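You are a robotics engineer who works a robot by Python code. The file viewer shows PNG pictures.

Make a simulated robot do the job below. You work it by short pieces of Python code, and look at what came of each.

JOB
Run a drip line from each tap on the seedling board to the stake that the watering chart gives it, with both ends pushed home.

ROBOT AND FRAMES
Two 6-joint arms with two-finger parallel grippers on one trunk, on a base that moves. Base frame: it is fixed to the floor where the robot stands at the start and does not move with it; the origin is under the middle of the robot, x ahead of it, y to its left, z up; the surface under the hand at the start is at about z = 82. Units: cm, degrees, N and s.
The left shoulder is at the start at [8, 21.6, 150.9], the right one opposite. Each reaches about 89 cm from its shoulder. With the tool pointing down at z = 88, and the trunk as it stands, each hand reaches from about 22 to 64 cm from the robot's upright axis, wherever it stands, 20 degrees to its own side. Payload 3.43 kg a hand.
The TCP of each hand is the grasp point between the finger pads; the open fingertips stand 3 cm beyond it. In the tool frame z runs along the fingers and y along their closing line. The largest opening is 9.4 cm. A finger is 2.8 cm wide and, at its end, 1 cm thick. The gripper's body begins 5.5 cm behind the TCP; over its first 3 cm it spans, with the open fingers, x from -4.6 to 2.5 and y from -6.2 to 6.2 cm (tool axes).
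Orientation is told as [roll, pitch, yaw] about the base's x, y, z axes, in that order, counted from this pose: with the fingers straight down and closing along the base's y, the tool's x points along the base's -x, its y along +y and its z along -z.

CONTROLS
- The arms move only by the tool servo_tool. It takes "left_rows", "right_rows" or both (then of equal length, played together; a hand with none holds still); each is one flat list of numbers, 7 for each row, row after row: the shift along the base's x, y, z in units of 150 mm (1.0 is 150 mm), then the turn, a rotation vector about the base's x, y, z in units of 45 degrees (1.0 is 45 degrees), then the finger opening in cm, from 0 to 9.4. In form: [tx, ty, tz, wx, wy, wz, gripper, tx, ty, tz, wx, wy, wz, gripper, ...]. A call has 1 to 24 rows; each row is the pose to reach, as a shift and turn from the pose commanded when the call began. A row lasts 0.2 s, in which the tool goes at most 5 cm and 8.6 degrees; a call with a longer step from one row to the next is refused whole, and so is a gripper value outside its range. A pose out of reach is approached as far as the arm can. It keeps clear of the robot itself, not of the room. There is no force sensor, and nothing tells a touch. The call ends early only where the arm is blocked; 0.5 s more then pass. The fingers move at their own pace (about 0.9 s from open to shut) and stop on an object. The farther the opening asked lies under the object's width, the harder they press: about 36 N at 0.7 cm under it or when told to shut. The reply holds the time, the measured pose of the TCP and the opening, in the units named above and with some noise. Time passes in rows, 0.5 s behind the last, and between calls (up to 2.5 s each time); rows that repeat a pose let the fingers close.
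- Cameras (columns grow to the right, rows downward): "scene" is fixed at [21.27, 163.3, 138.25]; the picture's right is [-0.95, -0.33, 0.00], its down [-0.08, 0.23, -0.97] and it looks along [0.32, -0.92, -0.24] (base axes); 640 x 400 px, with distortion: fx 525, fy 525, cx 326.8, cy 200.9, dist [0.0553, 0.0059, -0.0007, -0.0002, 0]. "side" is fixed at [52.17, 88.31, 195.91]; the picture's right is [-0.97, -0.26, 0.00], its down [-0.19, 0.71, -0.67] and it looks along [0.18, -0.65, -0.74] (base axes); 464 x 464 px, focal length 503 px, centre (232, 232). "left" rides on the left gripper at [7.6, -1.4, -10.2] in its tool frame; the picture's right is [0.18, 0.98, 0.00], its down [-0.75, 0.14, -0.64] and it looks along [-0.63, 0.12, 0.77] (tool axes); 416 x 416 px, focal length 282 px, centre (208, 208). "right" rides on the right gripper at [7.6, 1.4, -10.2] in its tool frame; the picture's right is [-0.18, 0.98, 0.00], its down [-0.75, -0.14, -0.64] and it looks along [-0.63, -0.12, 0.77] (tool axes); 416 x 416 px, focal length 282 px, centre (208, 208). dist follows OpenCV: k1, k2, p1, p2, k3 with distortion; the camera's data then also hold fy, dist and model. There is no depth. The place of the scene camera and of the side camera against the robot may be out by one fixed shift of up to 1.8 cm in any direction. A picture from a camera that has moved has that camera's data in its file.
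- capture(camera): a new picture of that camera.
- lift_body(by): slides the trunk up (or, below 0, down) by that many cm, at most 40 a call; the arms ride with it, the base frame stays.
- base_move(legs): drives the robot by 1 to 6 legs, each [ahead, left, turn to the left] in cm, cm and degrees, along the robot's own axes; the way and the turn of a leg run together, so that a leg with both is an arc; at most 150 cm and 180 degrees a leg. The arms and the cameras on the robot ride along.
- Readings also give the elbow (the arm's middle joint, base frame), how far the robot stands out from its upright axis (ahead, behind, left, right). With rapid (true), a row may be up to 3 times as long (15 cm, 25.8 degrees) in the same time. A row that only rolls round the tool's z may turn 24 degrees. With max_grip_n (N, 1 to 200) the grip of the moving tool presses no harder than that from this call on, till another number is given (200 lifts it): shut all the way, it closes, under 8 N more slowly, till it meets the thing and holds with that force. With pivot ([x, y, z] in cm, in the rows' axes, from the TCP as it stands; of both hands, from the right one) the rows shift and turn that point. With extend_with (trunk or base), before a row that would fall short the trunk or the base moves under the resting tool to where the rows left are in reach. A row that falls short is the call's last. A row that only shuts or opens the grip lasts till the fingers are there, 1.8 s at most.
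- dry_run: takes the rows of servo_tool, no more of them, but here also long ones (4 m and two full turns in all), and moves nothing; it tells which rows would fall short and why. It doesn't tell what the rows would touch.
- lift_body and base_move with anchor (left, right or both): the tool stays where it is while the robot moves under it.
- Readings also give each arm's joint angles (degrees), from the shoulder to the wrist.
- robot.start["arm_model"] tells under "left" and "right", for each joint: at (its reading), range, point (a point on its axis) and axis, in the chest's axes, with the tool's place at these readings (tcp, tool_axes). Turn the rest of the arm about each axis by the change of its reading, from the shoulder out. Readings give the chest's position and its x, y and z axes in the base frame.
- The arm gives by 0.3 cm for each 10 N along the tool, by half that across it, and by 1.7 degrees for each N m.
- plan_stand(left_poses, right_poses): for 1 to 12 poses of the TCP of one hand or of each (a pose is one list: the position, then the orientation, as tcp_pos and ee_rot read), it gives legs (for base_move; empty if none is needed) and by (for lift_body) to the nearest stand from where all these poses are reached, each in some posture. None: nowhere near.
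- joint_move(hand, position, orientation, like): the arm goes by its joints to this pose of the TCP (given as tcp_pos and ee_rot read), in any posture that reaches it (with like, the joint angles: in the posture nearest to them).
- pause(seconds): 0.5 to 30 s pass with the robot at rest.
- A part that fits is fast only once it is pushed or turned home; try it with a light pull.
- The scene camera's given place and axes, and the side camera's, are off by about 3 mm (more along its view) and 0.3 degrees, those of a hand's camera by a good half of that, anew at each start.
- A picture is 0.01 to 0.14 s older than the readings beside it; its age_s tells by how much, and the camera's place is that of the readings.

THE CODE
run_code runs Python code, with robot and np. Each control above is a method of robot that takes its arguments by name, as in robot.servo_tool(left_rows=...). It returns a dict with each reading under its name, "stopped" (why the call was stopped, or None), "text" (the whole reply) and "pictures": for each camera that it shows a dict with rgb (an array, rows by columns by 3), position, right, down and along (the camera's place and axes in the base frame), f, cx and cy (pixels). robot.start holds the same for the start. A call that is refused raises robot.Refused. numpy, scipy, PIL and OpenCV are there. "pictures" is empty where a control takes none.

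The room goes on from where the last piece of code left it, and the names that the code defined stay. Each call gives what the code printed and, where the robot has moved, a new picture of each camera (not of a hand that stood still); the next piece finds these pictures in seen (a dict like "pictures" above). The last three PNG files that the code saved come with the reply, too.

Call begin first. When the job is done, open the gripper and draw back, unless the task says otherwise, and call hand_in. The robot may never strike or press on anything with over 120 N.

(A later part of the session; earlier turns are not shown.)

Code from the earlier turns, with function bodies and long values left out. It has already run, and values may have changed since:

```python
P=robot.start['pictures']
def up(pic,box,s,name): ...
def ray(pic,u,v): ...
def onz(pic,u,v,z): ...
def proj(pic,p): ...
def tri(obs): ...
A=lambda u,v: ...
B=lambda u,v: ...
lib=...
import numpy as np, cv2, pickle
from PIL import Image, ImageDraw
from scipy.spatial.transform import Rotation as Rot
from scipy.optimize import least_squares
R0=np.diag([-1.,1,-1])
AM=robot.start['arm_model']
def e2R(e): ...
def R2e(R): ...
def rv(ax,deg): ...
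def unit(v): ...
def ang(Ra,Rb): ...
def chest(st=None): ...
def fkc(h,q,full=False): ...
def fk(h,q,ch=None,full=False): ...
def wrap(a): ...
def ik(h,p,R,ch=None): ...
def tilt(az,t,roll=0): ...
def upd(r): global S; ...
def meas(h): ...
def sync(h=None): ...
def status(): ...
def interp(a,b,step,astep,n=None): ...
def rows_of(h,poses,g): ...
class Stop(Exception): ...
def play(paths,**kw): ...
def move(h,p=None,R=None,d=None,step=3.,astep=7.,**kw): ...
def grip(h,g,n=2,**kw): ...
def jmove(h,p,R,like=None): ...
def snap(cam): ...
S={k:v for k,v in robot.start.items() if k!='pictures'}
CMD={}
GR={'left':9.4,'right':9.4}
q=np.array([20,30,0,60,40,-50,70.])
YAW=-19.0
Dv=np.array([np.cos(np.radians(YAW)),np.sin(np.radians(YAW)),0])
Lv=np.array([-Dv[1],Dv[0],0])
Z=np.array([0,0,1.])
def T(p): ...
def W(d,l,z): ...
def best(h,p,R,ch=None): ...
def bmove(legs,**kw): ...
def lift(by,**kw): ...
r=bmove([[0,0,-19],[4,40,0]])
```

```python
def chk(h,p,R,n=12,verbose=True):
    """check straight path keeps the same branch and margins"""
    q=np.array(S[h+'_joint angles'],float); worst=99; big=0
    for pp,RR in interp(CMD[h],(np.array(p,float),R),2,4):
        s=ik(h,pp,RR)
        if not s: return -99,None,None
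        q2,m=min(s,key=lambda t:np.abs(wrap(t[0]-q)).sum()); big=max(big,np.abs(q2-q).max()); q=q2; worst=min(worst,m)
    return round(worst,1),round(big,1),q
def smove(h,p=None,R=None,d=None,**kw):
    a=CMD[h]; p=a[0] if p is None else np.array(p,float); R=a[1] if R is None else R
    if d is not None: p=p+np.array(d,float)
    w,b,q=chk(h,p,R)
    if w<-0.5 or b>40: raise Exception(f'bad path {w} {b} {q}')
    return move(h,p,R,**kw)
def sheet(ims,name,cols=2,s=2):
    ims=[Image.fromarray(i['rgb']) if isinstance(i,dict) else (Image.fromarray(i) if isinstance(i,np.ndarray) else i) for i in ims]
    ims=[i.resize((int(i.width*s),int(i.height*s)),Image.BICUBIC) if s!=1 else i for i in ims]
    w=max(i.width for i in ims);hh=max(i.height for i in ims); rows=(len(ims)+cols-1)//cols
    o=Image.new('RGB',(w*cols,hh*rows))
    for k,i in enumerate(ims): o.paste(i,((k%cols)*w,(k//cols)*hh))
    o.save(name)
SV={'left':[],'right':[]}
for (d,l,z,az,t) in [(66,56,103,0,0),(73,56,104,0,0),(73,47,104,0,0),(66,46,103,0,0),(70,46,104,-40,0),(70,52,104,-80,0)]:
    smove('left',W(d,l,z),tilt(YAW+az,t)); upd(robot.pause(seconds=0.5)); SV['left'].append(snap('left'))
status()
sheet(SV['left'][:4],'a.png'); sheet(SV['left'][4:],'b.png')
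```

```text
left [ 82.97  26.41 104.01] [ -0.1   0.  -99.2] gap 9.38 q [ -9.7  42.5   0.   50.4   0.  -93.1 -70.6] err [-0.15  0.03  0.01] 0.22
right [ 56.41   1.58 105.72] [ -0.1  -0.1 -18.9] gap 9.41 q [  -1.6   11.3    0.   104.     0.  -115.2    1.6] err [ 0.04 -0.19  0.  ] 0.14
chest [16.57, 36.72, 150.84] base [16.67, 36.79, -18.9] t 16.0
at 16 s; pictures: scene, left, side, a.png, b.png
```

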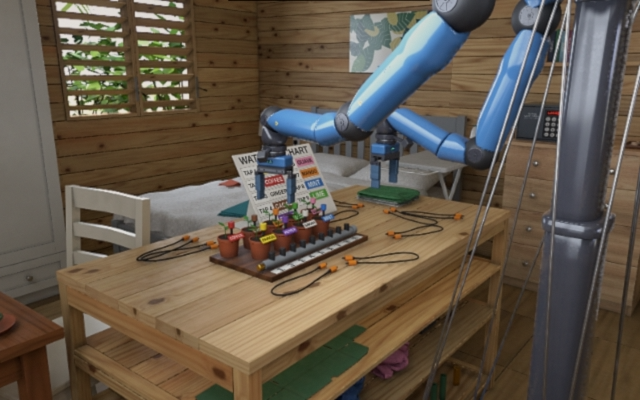

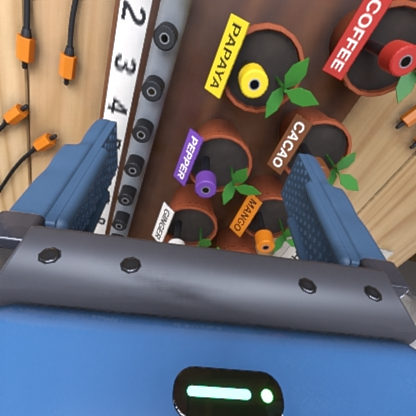

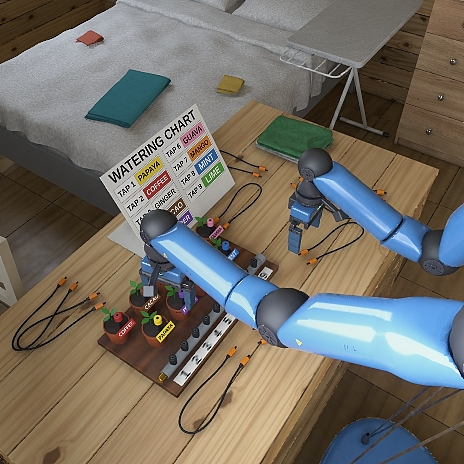

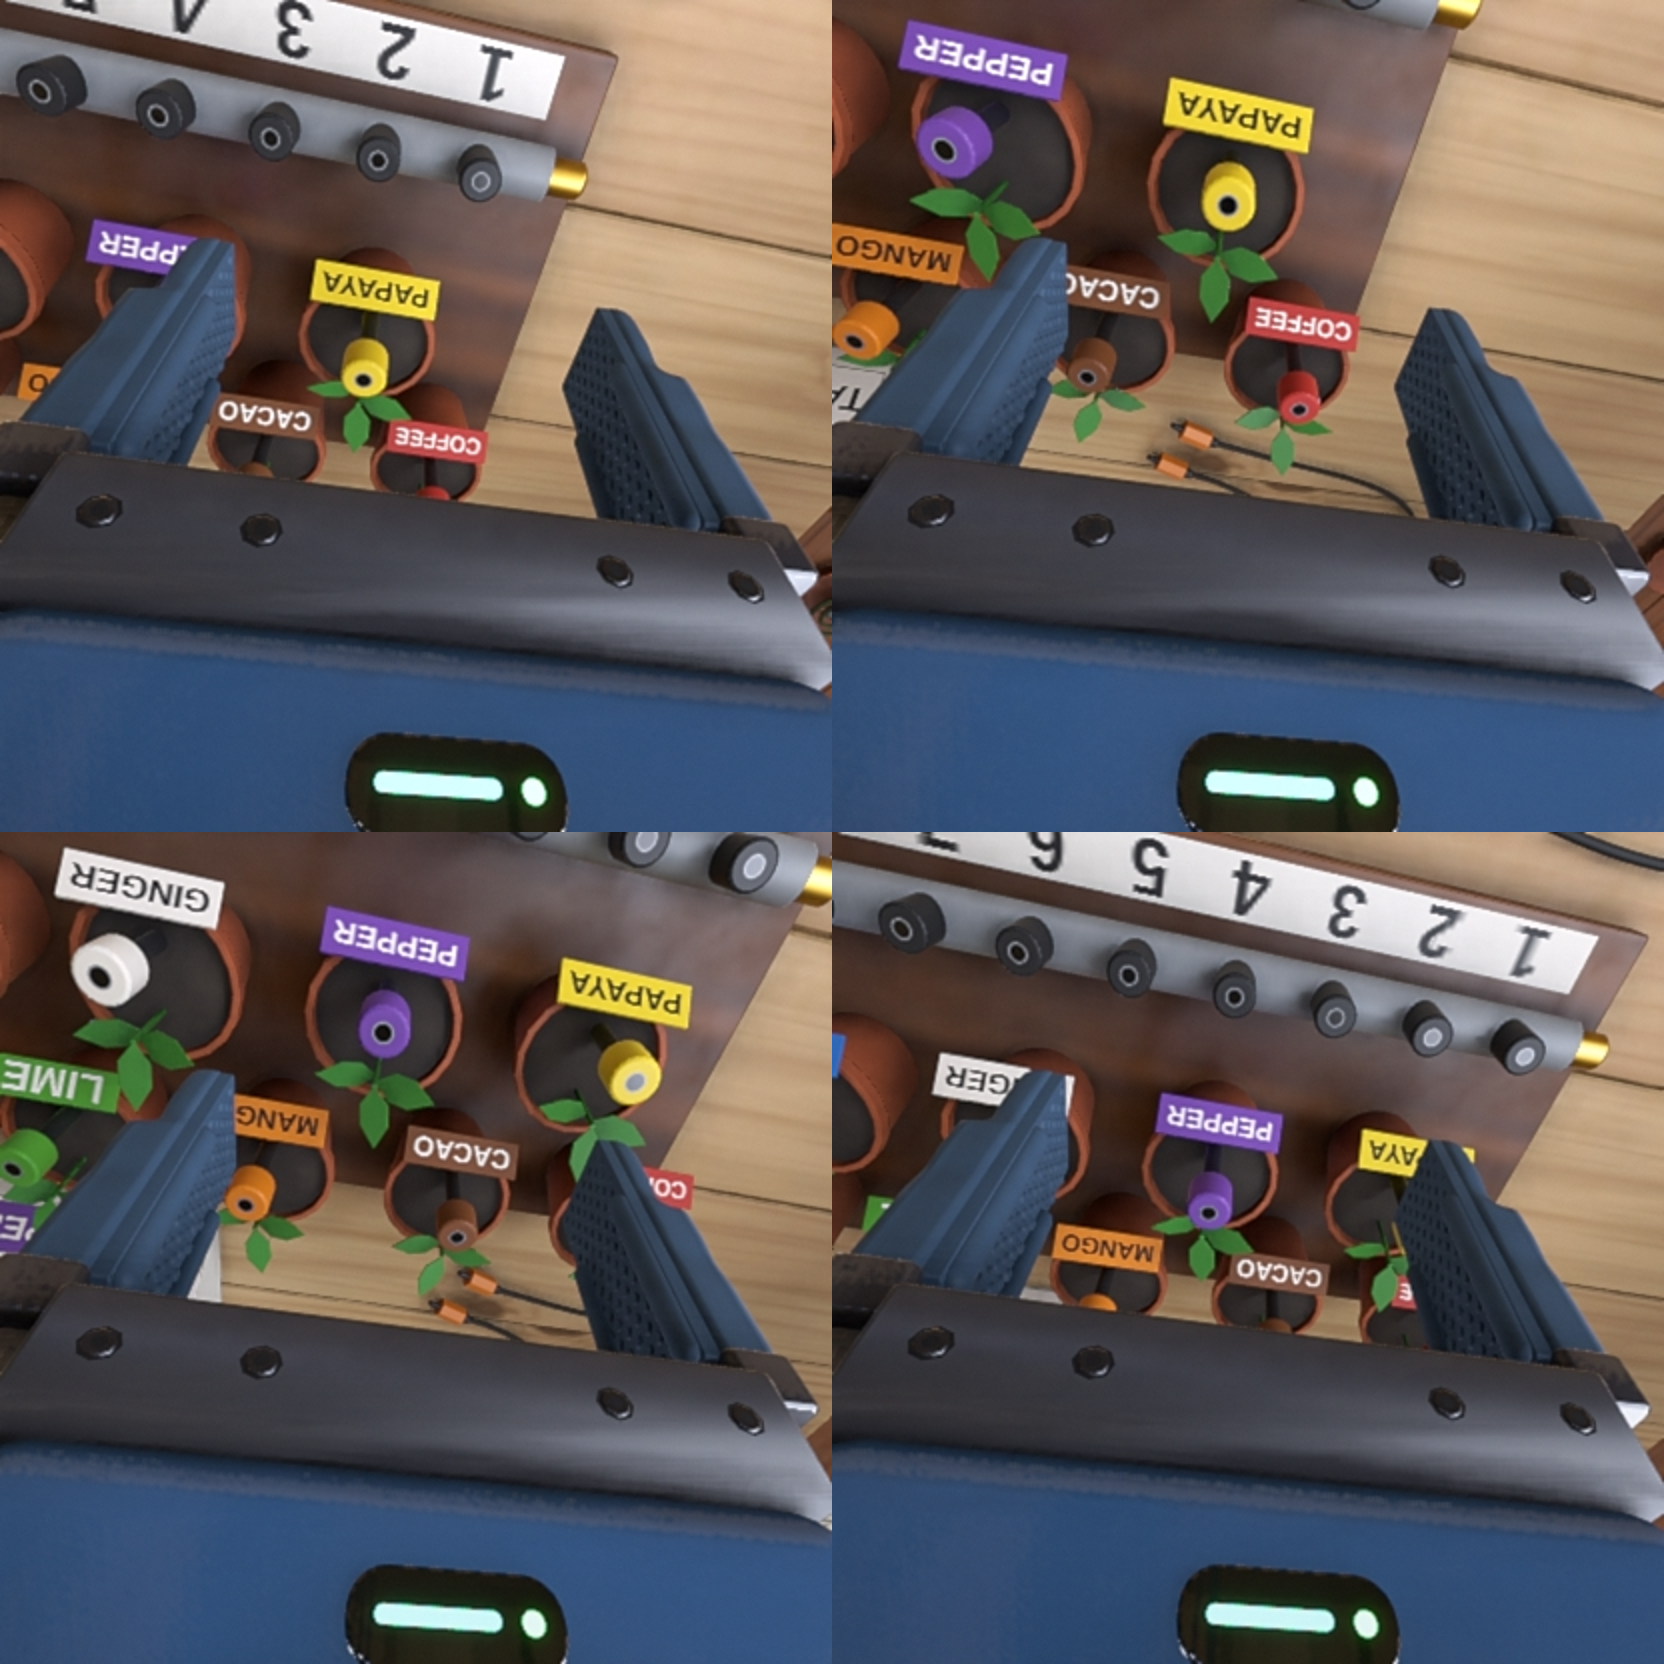

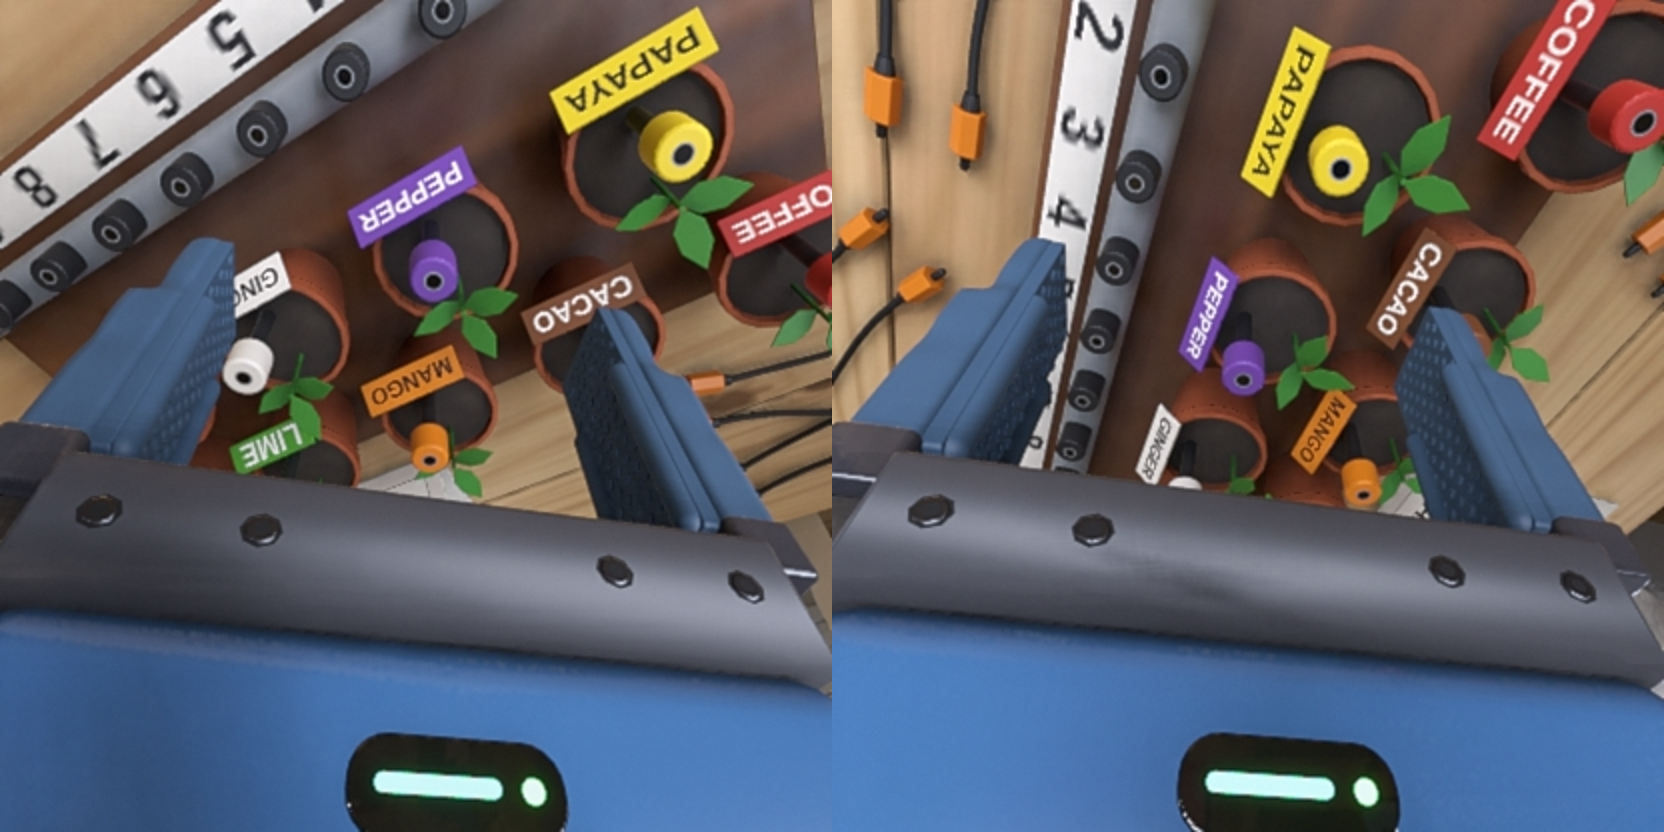

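```python
for i in range(4):
    p=snap('left'); print(p['position'],np.array(p['along'])*100,p['age_s'])
for i in range(4):
    r=upd(robot.pause(seconds=0.5)); print(r['left_tcp_pos'],r['left_ee_rot'],r['left_joint angles'],r['chest position'])
def survey(h,L):
    for (d,l,z,az,t) in L:
        try: smove(h,W(d,l,z),tilt(YAW+az,t))
        except Stop: raise
        except Exception as e: print('skip',(d,l,z,az,t),e); continue
        upd(robot.pause(seconds=0.5)); SV[h].append(snap(h))
survey('left',[(68,44,104,-80,0),(70,50,104,0,0),(71,54,104,45,0),(69,52,105,85,0),(70,52,104,20,0),(66,52,101,0,25),(73,54,101,-10,20),(58,60,106,0,0)])
survey('right',[(66,26,103,0,0),(73,24,104,0,0),(72,33,104,0,0),(66,36,103,0,0),(70,38,104,40,0),(70,32,104,80,0),(68,40,104,80,0),(70,34,104,0,0),(71,28,104,-45,0),(69,30,105,-85,0),(70,30,104,-20,0),(66,32,101,0,25),(73,29,101,10,20),(58,22,106,0,0)])
status()
sheet(SV['left'][6:]+SV['right'][:8],'a.png',4,1); sheet(SV['right'][8:],'b.png',3,1)
```

```text
[ 82.76  34.22 114.32] [  1.37 -64.15 -76.7 ] 0.078
[ 82.76  34.22 114.32] [  1.37 -64.15 -76.7 ] 0.078
[ 82.76  34.22 114.32] [  1.37 -64.15 -76.7 ] 0.078
[ 82.76  34.22 114.32] [  1.37 -64.15 -76.7 ] 0.078
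[82.98, 26.39, 104.01] [-0.1, 0.0, -99.2] [-9.7, 42.6, 0.0, 50.3, 0.0, -93.0, -70.6] [16.56, 36.71, 150.84]
[83.0, 26.38, 103.99] [-0.1, 0.0, -99.2] [-9.7, 42.6, 0.0, 50.2, 0.0, -92.9, -70.6] [16.56, 36.71, 150.84]
[83.0, 26.38, 103.98] [-0.1, 0.0, -99.2] [-9.7, 42.6, 0.0, 50.2, 0.0, -92.9, -70.6] [16.57, 36.71, 150.84]
[83.0, 26.38, 103.98] [-0.1, 0.0, -99.2] [-9.7, 42.6, 0.0, 50.2, 0.0, -92.9, -70.6] [16.56, 36.71, 150.84]
left [ 74.38  37.71 106.03] [ -0.2   0.2 -19.3] gap 9.38 q [  -2.3   19.7    0.    92.6    0.2 -112.4    2.1] err [ 0.01 -0.14  0.03] 0.41
right [ 62.11   1.88 105.93] [  0.2  -0.2 -19.1] gap 9.41 q [  -3.9   19.7    0.    92.3    0.1 -112.     4.1] err [ 0.11 -0.04 -0.07] 0.3
chest [16.42, 36.8, 150.84] base [16.67, 36.79, -18.9] t 67.5
at 67 s; pictures: scene, right, left, side, a.png, b.png
```

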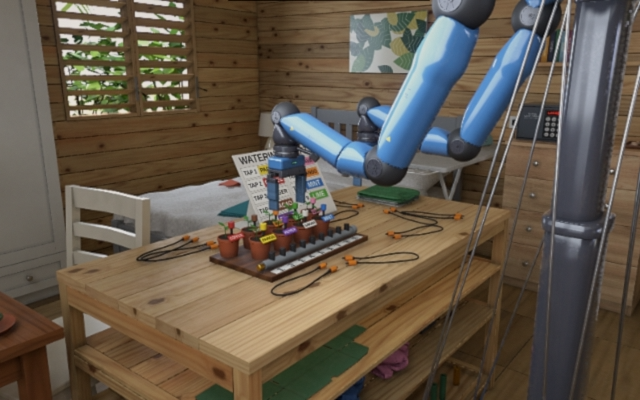

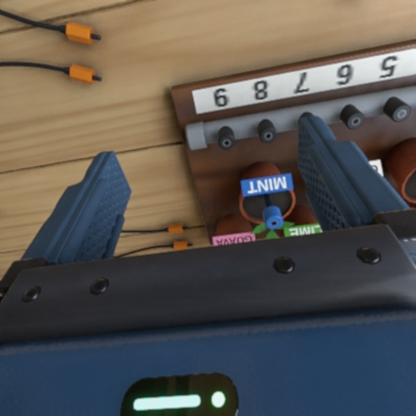

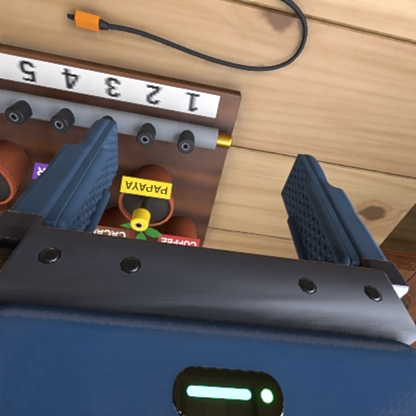

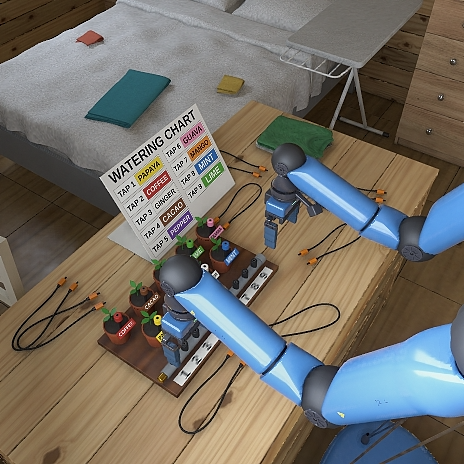

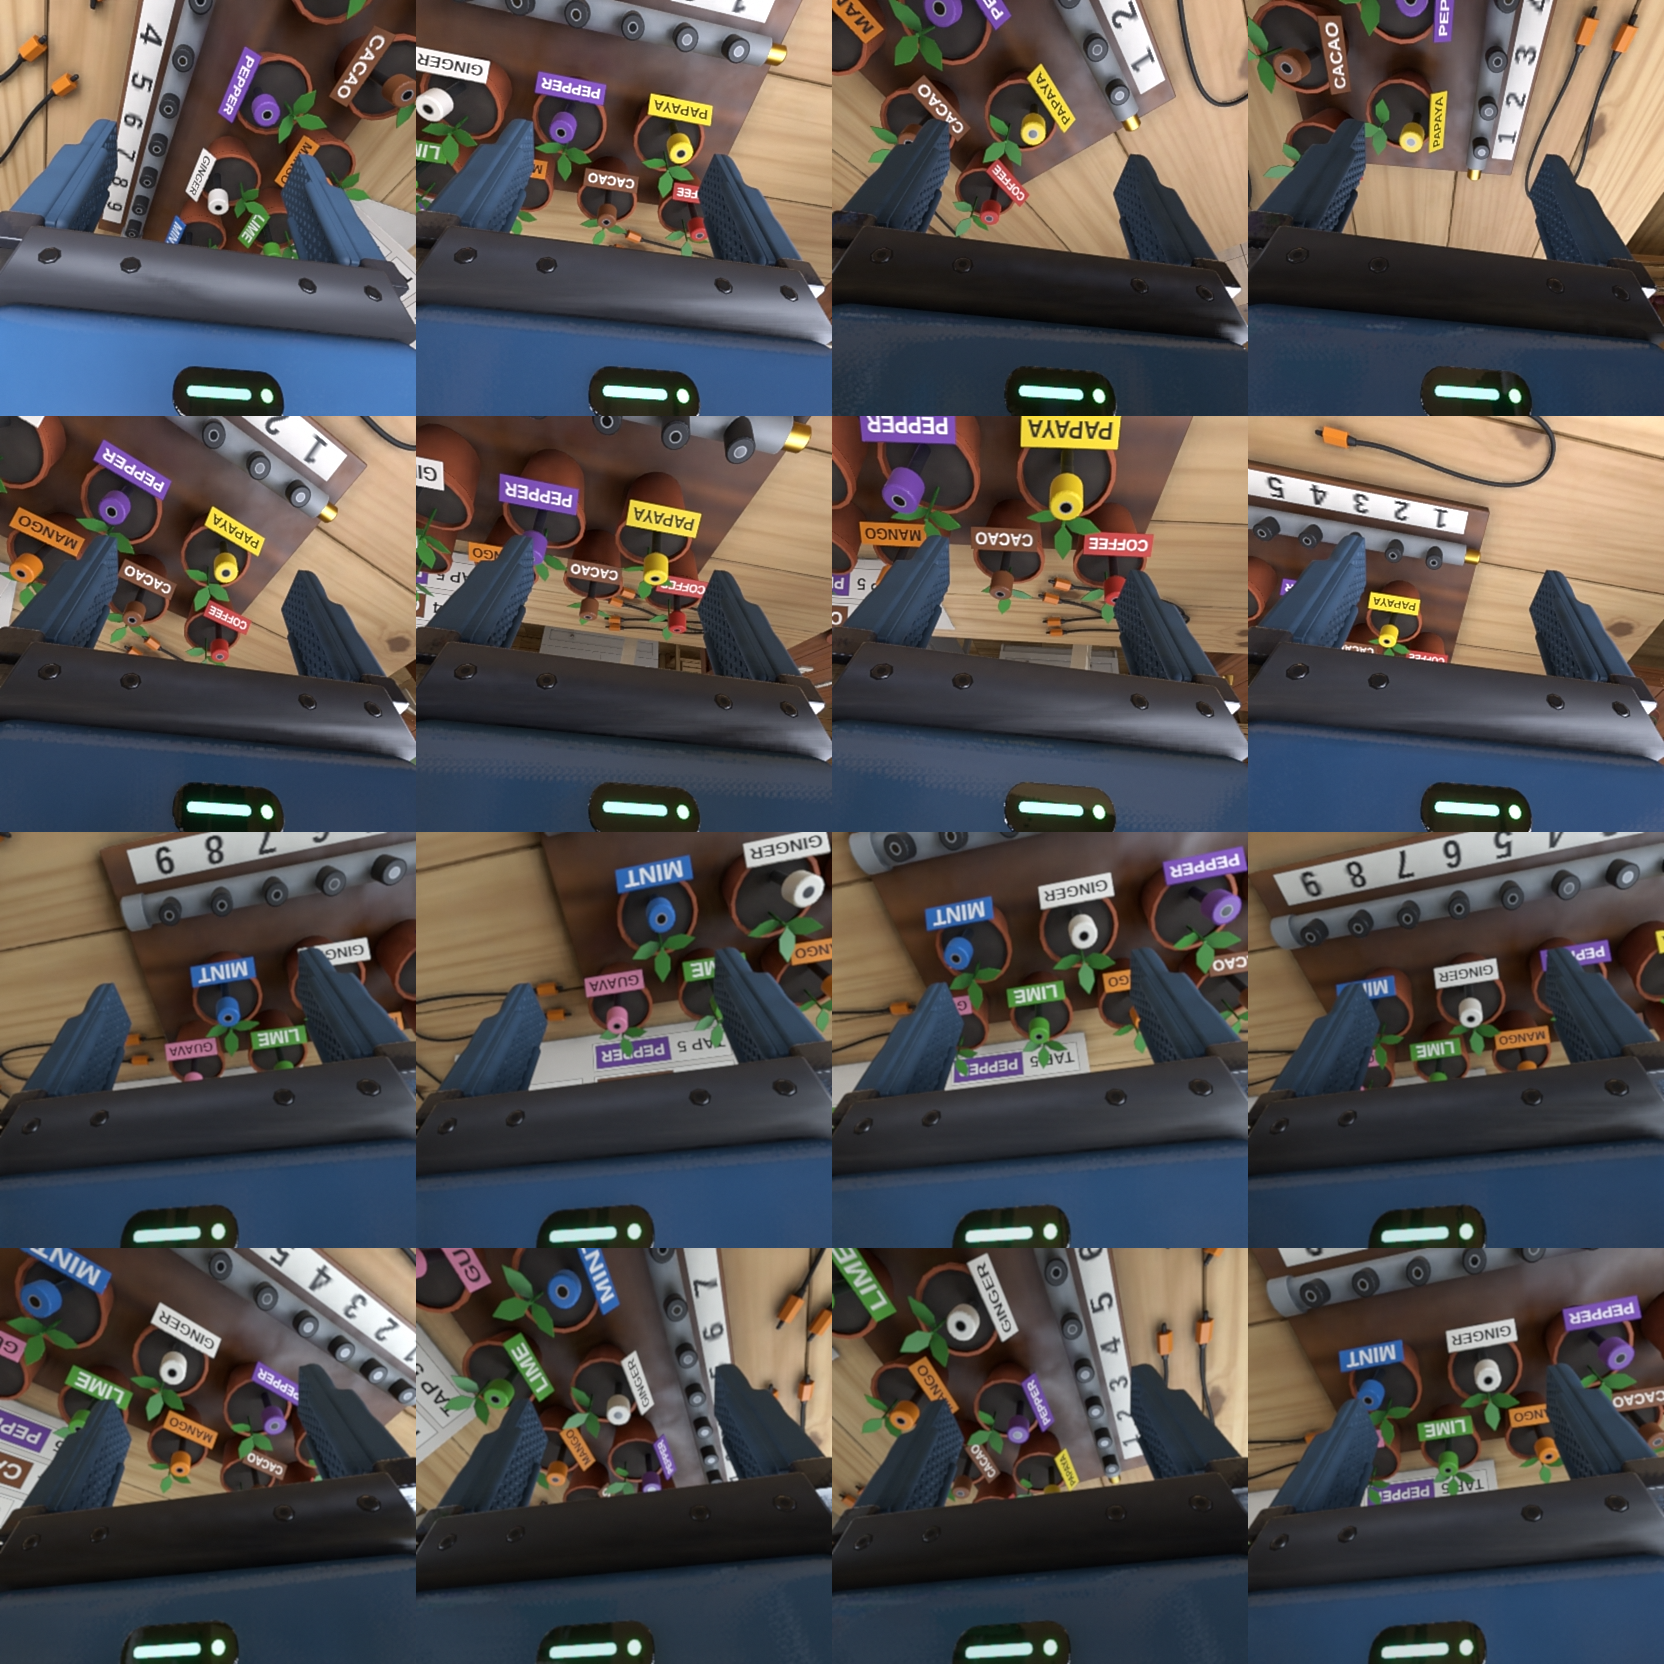

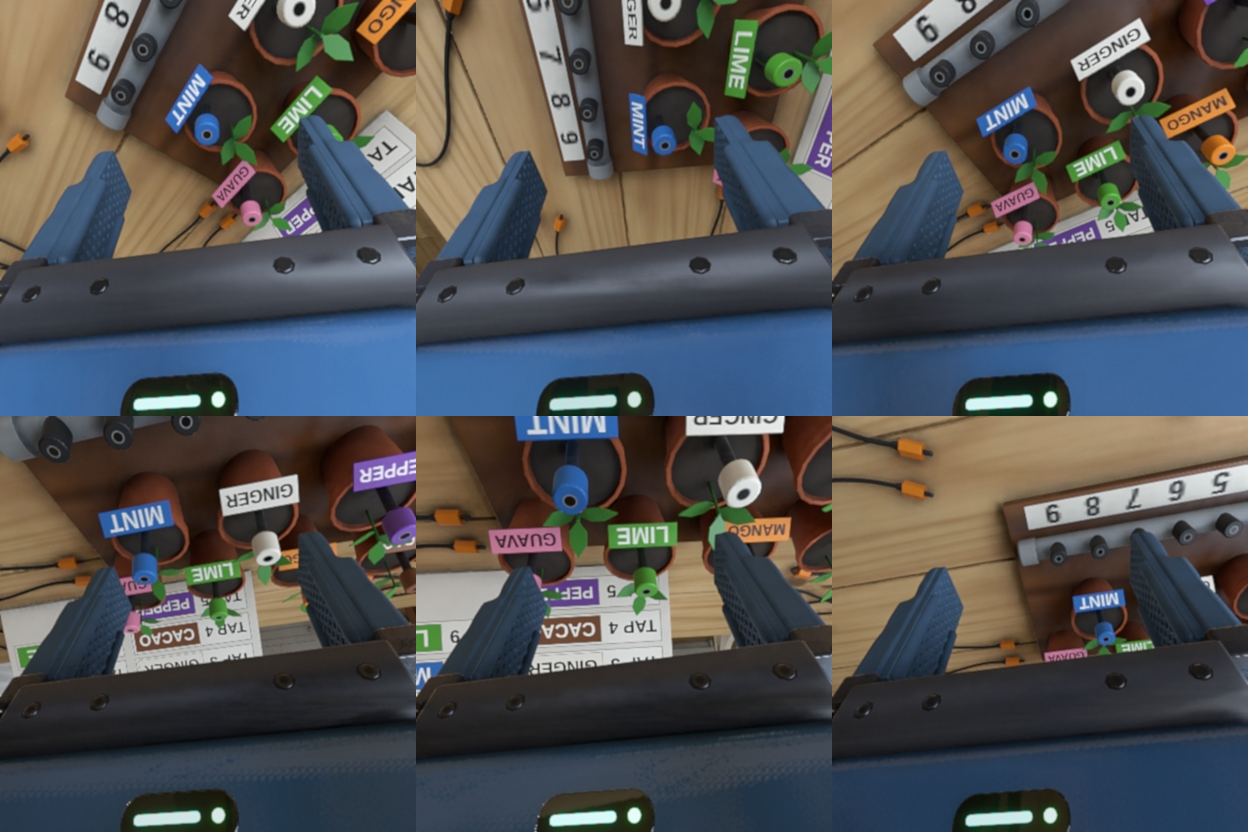

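```python
from scipy.ndimage import map_coordinates, gaussian_filter
from scipy.optimize import minimize
L=SV['left']
pa=tri([(L[0],363/2,379/2),(L[1],(1228-832)/2,205/2),(L[4],681/2,153/2),(L[5],(1340-832)/2,169/2)]); print(T(pa[0]),pa)
pe=tri([(L[1],(943-832)/2,149/2),(L[2],382/2,(1031-832)/2),(L[4],432/2,280/2),(L[5],(1243-832)/2,380/2)]); print(T(pe[0]),pe)
ca=tri([(L[1],(1087-832)/2,376/2),(L[2],457/2,(1237-832)/2)]); print(T(ca[0]),ca)
t2=tri([(L[0],378/2,160/2),(L[3],(1432-832)/2,(1037-832)/2),(L[5],(1161-832)/2,75/2)]); print(T(t2[0]),t2)
t5=tri([(L[0],40/2,90/2),(L[3],(1128-832)/2,(974-832)/2),(L[4],257/2,133/2)]); print(T(t5[0]),t5)
SO={}
for i in range(1,10): SO[i]=t2[0]+(t5[0]-t2[0])/3*(i-2)
dl=(t5[0]-t2[0])/3; dl[2]=0
for i in SO: SO[i][2]=(t2[0][2]+t5[0][2])/2
sp=pe[0]-pa[0]; sp[2]=0
for i,k in enumerate(['papaya','pepper','ginger','mint']): SO[k]=pa[0]+sp*i
for i,k in enumerate(['coffee','cacao','mango','lime','guava']): SO[k]=ca[0]+sp*(i-1)
def patch(pic,c,half=1.2,n=49,ax=(Dv,Lv),order=1):
    g=np.linspace(-half,half,n); X,Y=np.meshgrid(g,g)
    Pw=c+X[...,None]*ax[0]+Y[...,None]*ax[1]; uv=proj(pic,Pw.reshape(-1,3))
    return np.stack([map_coordinates(pic['rgb'][...,k].astype(float),[uv[:,1]-PO,uv[:,0]-PO],order=order,mode='nearest').reshape(n,n) for k in range(3)],-1)
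PO=0.5
th=np.linspace(0,2*np.pi,32,endpoint=False); rr=np.linspace(0.1,0.68,13)
offs=(rr[:,None,None]*(np.cos(th)[None,:,None]*Dv+np.sin(th)[None,:,None]*Lv)).reshape(-1,3)
def findhole(pic,c,rad=0.6):
    im=pic['rgb'].astype(float)
    def sc(x):
        uv=proj(pic,c+x[0]*Dv+x[1]*Lv+offs)
        v=np.stack([map_coordinates(im[...,k],[uv[:,1]-PO,uv[:,0]-PO],order=1,mode='nearest') for k in range(3)],-1).reshape(13,32,3)
        m=v.mean(1,keepdims=True); return ((v-m)**2).mean()/(((v-v.mean((0,1)))**2).mean()+8)
    g=np.arange(-rad,rad+.01,0.12); b=min(((sc((a,b)),a,b) for a in g for b in g))
    r=minimize(sc,b[1:],method='Nelder-Mead',options=dict(xatol=.003,fatol=1e-4,initial_simplex=np.array(b[1:])+np.array([[0,0],[.06,0],[0,.06]])))
    return proj(pic,c+r.x[0]*Dv+r.x[1]*Lv),r.fun,r.x
OBS=[]
for h in SV:
  for i,pic in enumerate(SV[h]):
    for k,c in SO.items():
        if (c-pic['position'])@pic['along']<3: continue
        u,v=proj(pic,c)
        if not(12<u<404 and 12<v<240): continue
        uv,s,x=findhole(pic,c)
        if s<0.35: OBS.append((h,i,k,uv,s,x))
print(len(OBS)); 
for k in SO: print(k,[(o[0][0],o[1],tuple(np.round(o[5],2).tolist())) for o in OBS if o[2]==k][:8])
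```

```text
[72.16 54.89 94.49] (array([86.1 , 28.4 , 94.49]), [array([-0.7, -0.9]), array([-0.9, -1.9]), array([ 2.6, -1.7]), array([2.5, 1.6])])
[72.15 45.44 94.38] (array([83.01, 19.47, 94.38]), [array([-1.1, -1.9]), array([ 0.1, -0.8]), array([ 0.7, -0.9]), array([1.8, 1.1])])
[80.75 50.16 94.29] (array([92.68, 21.14, 94.29]), [array([ 0. , -0.1]), array([-0. ,  0.1])])
[65.35 54.21 88.3 ] (array([79.44, 29.98, 88.3 ]), [array([-0.5, -1.5]), array([ 1.7, -0.3]), array([1.8, 1.8])])
[65.4  40.77 87.99] (array([75.11, 17.26, 87.99]), [array([-1.1, -1. ]), array([ 0.1, -0. ]), array([1. , 0.5])])
193
1 [('l', 0, (0.22, 0.06)), ('l', 2, (0.15, -0.02)), ('l', 3, (0.16, -0.07)), ('l', 7, (0.22, -0.06)), ('l', 8, (0.22, 0.16)), ('l', 9, (0.1, 0.27)), ('l', 10, (0.17, -0.01)), ('l', 11, (0.24, -0.02))]
2 [('l', 0, (0.18, 0.07)), ('l', 3, (0.13, -0.04)), ('l', 5, (-0.16, -0.03)), ('l', 7, (0.18, -0.05)), ('l', 8, (0.18, 0.18)), ('l', 9, (0.05, 0.28)), ('l', 10, (0.13, 0.03)), ('l', 11, (0.2, -0.01))]
3 [('l', 0, (0.15, 0.08)), ('l', 3, (0.1, -0.02)), ('l', 5, (-0.2, -0.01)), ('l', 7, (0.13, -0.04)), ('l', 9, (0.02, 0.29)), ('l', 10, (0.09, 0.06)), ('r', 3, (-0.2, -0.1)), ('r', 4, (-0.19, -0.02))]
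4 [('l', 0, (0.12, 0.11)), ('l', 3, (0.06, 0.02)), ('l', 4, (0.05, -0.07)), ('l', 5, (-0.24, 0.01)), ('l', 6, (-0.05, -0.23)), ('l', 7, (0.09, -0.03)), ('l', 13, (-0.07, -0.02)), ('r', 3, (-0.24, -0.08))]
5 [('l', 0, (0.08, 0.14)), ('l', 3, (0.03, 0.05)), ('l', 4, (0.01, -0.05)), ('l', 5, (-0.27, 0.02)), ('l', 6, (-0.08, -0.2)), ('l', 13, (-0.11, -0.01)), ('r', 0, (-0.26, 0.03)), ('r', 3, (-0.29, -0.06))]
6 [('l', 3, (-0.01, 0.08)), ('l', 4, (-0.03, -0.01)), ('l', 5, (-0.31, 0.06)), ('l', 6, (-0.11, -0.16)), ('r', 0, (-0.3, 0.02)), ('r', 3, (-0.35, -0.04)), ('r', 4, (-0.34, -0.03)), ('r', 5, (-0.17, -0.03))]
7 [('l', 3, (-0.05, 0.11)), ('l', 4, (-0.07, 0.02)), ('l', 5, (-0.34, 0.06)), ('l', 6, (-0.14, -0.15)), ('r', 0, (-0.35, 0.02)), ('r', 3, (-0.39, -0.02)), ('r', 5, (-0.23, -0.01)), ('r', 7, (-0.36, 0.0))]
8 [('l', 4, (-0.11, 0.04)), ('l', 6, (-0.2, -0.09)), ('r', 0, (-0.4, 0.02)), ('r', 3, (-0.43, -0.01)), ('r', 7, (-0.39, -0.0)), ('r', 8, (-0.44, 0.08)), ('r', 9, (-0.35, 0.16)), ('r', 10, (-0.34, 0.07))]
9 [('l', 6, (-0.22, -0.06)), ('r', 0, (-0.44, 0.03)), ('r', 2, (-0.37, 0.12)), ('r', 3, (-0.48, 0.0)), ('r', 7, (-0.42, 0.0)), ('r', 8, (-0.49, 0.09)), ('r', 9, (-0.39, 0.17)), ('r', 10, (-0.38, 0.08))]
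papaya [('l', 0, (0.15, 0.09)), ('l', 1, (0.14, 0.09)), ('l', 2, (0.12, -0.03)), ('l', 4, (0.11, -0.12)), ('l', 5, (-0.17, 0.03)), ('l', 7, (0.18, -0.06)), ('l', 8, (0.19, 0.17)), ('l', 9, (0.11, 0.25))]
pepper [('l', 0, (0.55, -0.42)), ('l', 1, (0.11, 0.14)), ('l', 2, (0.08, 0.05)), ('l', 3, (0.04, 0.03)), ('l', 4, (0.08, -0.03)), ('l', 5, (-0.19, 0.11)), ('l', 6, (-0.03, -0.16)), ('l', 7, (0.14, -0.0))]
ginger [('l', 2, (0.05, 0.15)), ('l', 3, (0.62, -1.18)), ('l', 4, (0.04, 0.06)), ('l', 6, (-0.06, -0.07)), ('r', 1, (-0.17, -0.04)), ('r', 2, (-0.14, 0.1)), ('r', 3, (-0.28, -0.02)), ('r', 4, (-0.18, -0.02))]
mint [('l', 4, (0.53, -0.66)), ('r', 0, (-0.25, 0.01)), ('r', 1, (-0.24, -0.02)), ('r', 2, (-0.16, 0.15)), ('r', 3, (-0.18, 0.27)), ('r', 4, (-0.22, -0.03)), ('r', 5, (-0.11, 0.01)), ('r', 7, (-0.23, 0.06))]
coffee [('l', 1, (0.13, 0.06)), ('l', 7, (0.21, -0.01)), ('l', 8, (0.12, 0.22)), ('l', 9, (0.94, -0.52)), ('l', 11, (0.46, 0.11))]
cacao [('l', 1, (0.1, 0.01)), ('l', 2, (0.04, 0.02)), ('l', 7, (0.16, -0.07)), ('l', 9, (-0.01, 0.27)), ('l', 10, (-0.0, 0.05)), ('l', 11, (0.4, -0.01)), ('l', 12, (0.28, -0.09)), ('r', 3, (0.37, -0.54))]
mango [('l', 0, (0.64, 1.3)), ('l', 2, (0.0, 0.01)), ('l', 4, (0.02, -0.13)), ('l', 6, (2.09, -0.76)), ('l', 10, (-0.05, 0.08)), ('l', 12, (0.07, 0.23)), ('r', 0, (0.3, -0.39)), ('r', 4, (-0.16, -0.03))]
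lime [('l', 3, (-0.63, 1.07)), ('r', 2, (-0.2, 0.06)), ('r', 5, (-0.18, -0.03)), ('r', 7, (-0.22, -0.03)), ('r', 9, (-0.21, 0.05)), ('r', 10, (-0.23, 0.01)), ('r', 11, (-0.44, 0.07)), ('r', 12, (-0.16, -0.0))]
guava [('r', 1, (-0.31, -0.1)), ('r', 7, (-0.53, -0.63)), ('r', 8, (-0.36, -0.02)), ('r', 9, (-0.18, -0.28)), ('r', 11, (-0.48, 0.09))]
at 67 s; pictures: none, as the robot has not moved
```

```python
def camR(pic): return Rot.from_matrix(np.array([pic['right'],pic['down'],pic['along']]).T).as_matrix()
NOM={}
for h in SV:
    ts=np.array([p['tcp'][1].T@(p['position']-p['tcp'][0]) for p in SV[h]]); Rs=Rot.from_matrix([p['tcp'][1].T@camR(p) for p in SV[h]])
    print(h,ts.mean(0),ts.std(0),np.degrees((Rs*Rs.mean().inv()).magnitude()).max()); NOM[h]=(ts.mean(0),Rs.mean().as_matrix()); print(NOM[h][1].T)
def corr(pic,x):
    Rc=camR(pic); R2=Rc@Rot.from_rotvec(np.radians(x[3:6])).as_matrix()
    return {**pic,'position':pic['position']+Rc@x[:3],'right':R2[:,0],'down':R2[:,1],'along':R2[:,2]}
keys=list(SO)
def res(x,obs,prior=True):
    cs={'left':x[:6],'right':x[6:12]}; pts=x[12:].reshape(-1,3); cache={}; out=[]
    for h,i,k,uv,s,_ in obs:
        if (h,i) not in cache: cache[h,i]=corr(SV[h][i],cs[h])
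        out+=list(proj(cache[h,i],pts[keys.index(k)])-uv)
    if prior: out+=list(x[:12]*np.array([1,1,1,1,1,1]*2))
    return np.array(out)
x0=np.r_[np.zeros(12),np.array([SO[k] for k in keys]).ravel()]
r=least_squares(res,x0,args=(OBS,),loss='cauchy',f_scale=0.5)
e=np.linalg.norm(res(r.x,OBS,False).reshape(-1,2),axis=1); good=[o for o,ee in zip(OBS,e) if ee<1.2]
r=least_squares(res,r.x,args=(good,)); e=res(r.x,good,False); print(len(good),e.std())
CAL={'left':r.x[:6],'right':r.x[6:12]}; print(CAL)
cov=np.linalg.inv(r.jac.T@r.jac)*e.var(); print(np.sqrt(np.diag(cov))[:18])
for i,k in enumerate(keys): SO[k]=r.x[12+3*i:15+3*i]; print(k,SO[k],T(SO[k]),sum(o[2]==k for o in good))
```

```text
left [  7.61  -1.41 -10.29] [0.1  0.06 0.09] 0.1881577657152098
[[ 0.18  0.98  0.  ]
 [-0.75  0.14 -0.64]
 [-0.63  0.12  0.77]]
right [  7.66   1.43 -10.19] [0.08 0.03 0.06] 0.2135682676118393
[[-0.18  0.98 -0.  ]
 [-0.75 -0.14 -0.64]
 [-0.63 -0.12  0.77]]
151 0.4122236470066215
{'left': array([ 0.08,  0.08, -0.3 ,  0.27, -0.06,  0.  ]), 'right': array([-0.  , -0.  , -0.02, -0.3 ,  0.09,  0.01])}
[0.04 0.05 0.03 0.08 0.08 0.06 0.03 0.04 0.03 0.07 0.06 0.05 0.02 0.02 0.05 0.02 0.02 0.04]
1 [80.9  34.28 88.15] [65.33 58.75 88.15] 9
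2 [79.41 30.04 88.18] [65.3  54.26 88.18] 9
3 [77.92 25.79 88.22] [65.27 49.76 88.22] 8
4 [76.44 21.56 88.24] [65.26 45.27 88.24] 8
5 [74.96 17.33 88.21] [65.24 40.79 88.21] 10
6 [73.47 13.1  88.2 ] [65.21 36.31 88.2 ] 10
7 [72.01  8.88 88.25] [65.19 31.84 88.25] 9
8 [70.52  4.64 88.19] [65.17 27.35 88.19] 9
9 [69.05  0.39 88.13] [65.17 22.85 88.13] 7
papaya [86.16 28.46 94.49] [72.2  54.96 94.49] 11
pepper [82.98 19.52 94.53] [72.11 45.47 94.53] 12
ginger [79.87 10.6  94.46] [72.07 36.02 94.46] 12
mint [76.72  1.71 94.51] [71.99 26.6  94.51] 10
coffee [95.78 30.13 94.44] [80.75 59.67 94.44] 4
cacao [92.54 21.19 94.5 ] [80.6  50.16 94.5 ] 6
mango [89.42 12.27 94.46] [80.55 40.71 94.46] 8
lime [86.26  3.4  94.51] [80.45 31.3  94.51] 6
guava [83.19 -5.64 94.33] [80.5  21.75 94.33] 3
at 67 s; pictures: none, as the robot has not moved
```

```python
def repose(pic,key):
    p,R=pic[key]; t,Rm=NOM[pic['cam']]; R2=R@Rm
    return {**pic,'position':p+R@t,'right':R2[:,0],'down':R2[:,1],'along':R2[:,2]}
SV0=SV
for key in ('tcp','cmd'):
    SV={h:[repose(p,key) for p in SV0[h]] for h in SV0}
    r2=least_squares(res,r.x,args=(good,)); e=res(r2.x,good,False); print(key,e.std(),r2.x[:12])
SV=SV0
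for h in SV:
    for i,p in enumerate(SV[h]):
        t,Rm=NOM[h]; Rt=camR(p)@Rm.T; pt=p['position']-Rt@t
        ee=res(r.x,[o for o in good if o[0]==h and o[1]==i],False).reshape(-1,2)
        print(h,i,'pic-cmd',T(pt-p['cmd'][0]),np.degrees(Rot.from_matrix(Rt@p['cmd'][1].T).as_rotvec()),'read-cmd',T(p['tcp'][0]-p['cmd'][0]),np.degrees(Rot.from_matrix(p['tcp'][1]@p['cmd'][1].T).as_rotvec()),ee.mean(0),ee.std(0))
```

```text
tcp 0.6032266594934489 [ 0.2  -0.01 -0.36 -0.15 -0.28 -0.14 -0.03  0.19 -0.21 -0.22  0.03  0.07]
cmd 0.7665513638524226 [ 0.06 -0.13 -0.44 -0.34 -0.14  0.14  0.16  0.04 -0.18 -0.48 -0.47  0.13]
left 0 pic-cmd [-0.05 -0.06 -0.01] [ 0.14 -0.03  0.23] read-cmd [-0.12 -0.17  0.08] [ 0.09 -0.03  0.2 ] [-0.29 -0.6 ] [0.07 0.03]
left 1 pic-cmd [-0.07 -0.21 -0.1 ] [-0.03  0.04  0.08] read-cmd [-0.04 -0.27 -0.12] [ 0.09 -0.03  0.2 ] [-0.31  0.12] [0.12 0.24]
left 2 pic-cmd [-0.11 -0.25  0.01] [ 0.07 -0.02  0.17] read-cmd [ 0.06 -0.33  0.06] [ 0.09 -0.03  0.2 ] [-0.29  0.37] [0.28 0.19]
left 3 pic-cmd [-0.14 -0.09  0.03] [0.02 0.02 0.19] read-cmd [-0.25 -0.01  0.11] [ 0.09 -0.03  0.2 ] [-0.05  0.13] [0.13 0.12]
left 4 pic-cmd [-0.05 -0.13  0.09] [ 0.06 -0.18 -0.1 ] read-cmd [-0.12 -0.03  0.18] [-0.12 -0.19 -0.1 ] [-0.39  0.09] [0.22 0.28]
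code10:14: RuntimeWarning: Mean of empty slice.
  print(h,i,'pic-cmd',T(pt-p['cmd'][0]),np.degrees(Rot.from_matrix(Rt@p['cmd'][1].T).as_rotvec()),'read-cmd',T(p['tcp'][0]-p['cmd'][0]),np.degrees(Rot.from_matrix(p['tcp'][1]@p['cmd'][1].T).as_rotvec()),ee.mean(0),ee.std(0))
numpy/_core/_methods.py:136: RuntimeWarning: invalid value encountered in divide
  ret = um.true_divide(
numpy/_core/_methods.py:222: RuntimeWarning: Degrees of freedom <= 0 for slice
  ret = _var(a, axis=axis, dtype=dtype, out=out, ddof=ddof,
numpy/_core/_methods.py:180: RuntimeWarning: invalid value encountered in divide
  arrmean = um.true_divide(arrmean, div, out=arrmean,
numpy/_core/_methods.py:211: RuntimeWarning: invalid value encountered in divide
  ret = um.true_divide(
left 5 pic-cmd [-0.23  0.03  0.03] [-0.01  0.16 -0.14] read-cmd [-0.15 -0.02  0.01] [ 0.02  0.1  -0.2 ] [nan nan] [nan nan]
left 6 pic-cmd [ 0.03 -0.03  0.16] [-0.02  0.04 -0.08] read-cmd [-0.04  0.06  0.13] [ 0.02  0.1  -0.2 ] [-0.34 -0.36] [0.11 0.24]
left 7 pic-cmd [-0.07 -0.17  0.06] [-0.14  0.13 -0.15] read-cmd [-0.05 -0.17 -0.01] [-0.19  0.07 -0.1 ] [ 0.59 -0.07] [0.19 0.29]
left 8 pic-cmd [-0.02  0.01  0.03] [ 0.02 -0.13 -0.05] read-cmd [-0.13 -0.09  0.07] [-0.05 -0.13 -0.1 ] [ 0.19 -0.48] [0.22 0.15]
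left 9 pic-cmd [-0.03  0.01  0.09] [ 0.05  0.31 -0.34] read-cmd [-0.08 -0.03 -0.07] [-0.01  0.22 -0.2 ] [ 0.7  -0.51] [0.11 0.07]
left 10 pic-cmd [-0.09 -0.1  -0.08] [-0.1  -0.04 -0.32] read-cmd [-0.05 -0.06  0.08] [-0.1 -0.  -0.3] [0.02 0.64] [0.18 0.19]
left 11 pic-cmd [-0.03 -0.12 -0.06] [-0.01 -0.17 -0.03] read-cmd [ 0.13 -0.14  0.01] [-0.03 -0.09  0.  ] [0.11 0.09] [0.13 0.1 ]
left 12 pic-cmd [-0.14 -0.18 -0.07] [ 0.   -0.06 -0.22] read-cmd [-0.06 -0.16 -0.22] [ 0.08 -0.05 -0.37] [ 0.15 -0.16] [0.15 0.16]
left 13 pic-cmd [ 0.02 -0.16  0.08] [-0.21  0.23 -0.2 ] read-cmd [ 0.08 -0.13  0.05] [-0.12  0.25 -0.2 ] [0.97 1.02] [0.03 0.01]
right 0 pic-cmd [ 0.13 -0.07 -0.08] [-0.01 -0.13  0.06] read-cmd [ 0.05 -0.06 -0.12] [-0.13 -0.06  0.1 ] [-0.07 -0.08] [0.2  0.14]
right 1 pic-cmd [ 0.14 -0.34  0.23] [ 0.03 -0.08 -0.02] read-cmd [ 0.2  -0.36  0.28] [-0.13 -0.06  0.1 ] [ 0.46 -0.04] [0.31 0.14]
right 2 pic-cmd [ 0.1  -0.07  0.04] [-0.09 -0.13  0.15] read-cmd [ 0.04 -0.13  0.04] [-0.13 -0.06  0.1 ] [-0.81 -0.34] [0.42 0.01]
right 3 pic-cmd [ 0.   -0.2   0.06] [-0.15 -0.09  0.01] read-cmd [-0.03 -0.2   0.13] [-0.13 -0.06  0.1 ] [0.5  0.24] [0.19 0.16]
right 4 pic-cmd [ 0.   -0.14  0.05] [-0.08  0.27 -0.27] read-cmd [ 0.05 -0.14 -0.04] [-0.07  0.19 -0.3 ] [-0.41  0.07] [0.25 0.19]
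right 5 pic-cmd [ 0.14 -0.02 -0.11] [ 0.22  0.16 -0.28] read-cmd [ 0.11 -0.22 -0.01] [ 0.18  0.13 -0.2 ] [ 0.13 -0.44] [0.2  0.42]
right 6 pic-cmd [ 0.07 -0.07  0.04] [ 0.24  0.09 -0.18] read-cmd [ 0.02 -0.08 -0.01] [ 0.18  0.13 -0.2 ] [-0.08  0.45] [0.31 0.26]
right 7 pic-cmd [ 0.08 -0.18  0.01] [ 0.22 -0.19  0.26] read-cmd [ 0.07 -0.2   0.02] [ 0.35 -0.22  0.1 ] [ 0.05 -0.02] [0.18 0.32]
right 8 pic-cmd [-0.04 -0.07  0.07] [ 0.31 -0.26 -0.2 ] read-cmd [ 0.06 -0.1   0.03] [ 0.35 -0.27 -0.2 ] [0.69 0.02] [0.09 0.12]
right 9 pic-cmd [-0.11  0.06  0.04] [-0.1  -0.03  0.16] read-cmd [-0.09  0.05  0.11] [-0.22 -0.05  0.1 ] [ 0.36 -0.03] [0.2  0.12]
right 10 pic-cmd [ 0.16 -0.01 -0.08] [-0.13  0.03 -0.13] read-cmd [ 0.13 -0.03 -0.01] [ 0.06  0.08 -0.2 ] [-0.34 -0.32] [0.32 0.29]
right 11 pic-cmd [-0.15  0.06  0.09] [ 0.18 -0.08 -0.08] read-cmd [0.05 0.04 0.12] [ 0.17 -0.06 -0.12] [-0.79  0.18] [0. 0.]
right 12 pic-cmd [ 0.02  0.03 -0.09] [ 0.08 -0.04 -0.3 ] read-cmd [ 0.08  0.06 -0.12] [ 0.08 -0.11 -0.27] [-0.1   0.09] [0.29 0.01]
right 13 pic-cmd [ 0.14 -0.06 -0.  ] [ 0.07 -0.12 -0.15] read-cmd [ 0.11 -0.   -0.07] [ 0.12 -0.25 -0.1 ] [0.19 0.32] [0.23 0.11]
at 67 s; pictures: none, as the robot has not moved
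```

```python
# regular socket model
idx={**{i:(0,5-i) for i in range(1,10)},'papaya':(1,1.5),'pepper':(1,.5),'ginger':(1,-.5),'mint':(1,-1.5),'coffee':(2,2),'cacao':(2,1),'mango':(2,0),'lime':(2,-1),'guava':(2,-2)}
def model(x):
    R=rv(Z,x[2]); o={}
    for k,(row,j) in idx.items():
        o[k]=np.r_[x[:2],0]+R@np.array([[0,x[3],x[4]][row],j*(x[5] if row==0 else x[6]),x[7] if row==0 else x[8]])
    return o
def res2(x): 
    m=model(x[12:]); return res(np.r_[x[:12],np.array([m[k] for k in keys]).ravel()],good)
r3=least_squares(res2,np.r_[r.x[:12],74.96,17.33,-19.27,6.85,15.35,4.5,9.47,88.2,94.5]); print(r3.x,res2(r3.x).std())
SO=model(r3.x[12:]); CAL={'left':r3.x[:6],'right':r3.x[6:12]}
_snap=snap
def snap(cam):
    p=_snap(cam)
    if cam in CAL:
        Rt=camR(p)@NOM[cam][1].T; p['tool']=(p['position']-Rt@NOM[cam][0],Rt); p=corr(p,CAL[cam])
    return p
L=[corr(p,CAL['left']) for p in SV['left']]
print(T(onz(L[5],(968-832)/2,135/2,82.7)),T(onz(L[5],(883-832)/2,95/2,82.7)))
smove('left',W(56,56,100),tilt(YAW+90,0))
smove('left',W(54,53,92),tilt(YAW-90,45,180)); a=snap('left')
smove('left',W(54,51,88.5)); b=snap('left')
status(); sheet([a,b],'a.png')
```

```text
[  0.11  -0.01  -0.26   0.15  -0.12  -0.03   0.02  -0.01  -0.02  -0.29   0.05  -0.01  74.96  17.34 -19.31   6.85  15.3    4.48   9.45  88.16  94.46] 0.43779943951032074
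[56.  47.3 82.7] [51.92 47.74 82.7 ]
left [67.45 30.53 88.6 ] [-0.1 44.9 70.8] gap 9.38 q [  4.6  16.3   0.   54.5  45.6 -79.8  72.9] err [-0.21 -0.11  0.1 ] 0.18
right [ 62.15   1.88 105.9 ] [  0.2  -0.2 -19.1] gap 9.41 q [  -3.9   19.7    0.    92.3    0.1 -111.9    4.1] err [ 0.15 -0.04 -0.1 ] 0.3
chest [16.45, 36.8, 150.84] base [16.67, 36.78, -18.9] t 73.5
at 73 s; pictures: scene, left, side, a.png
```

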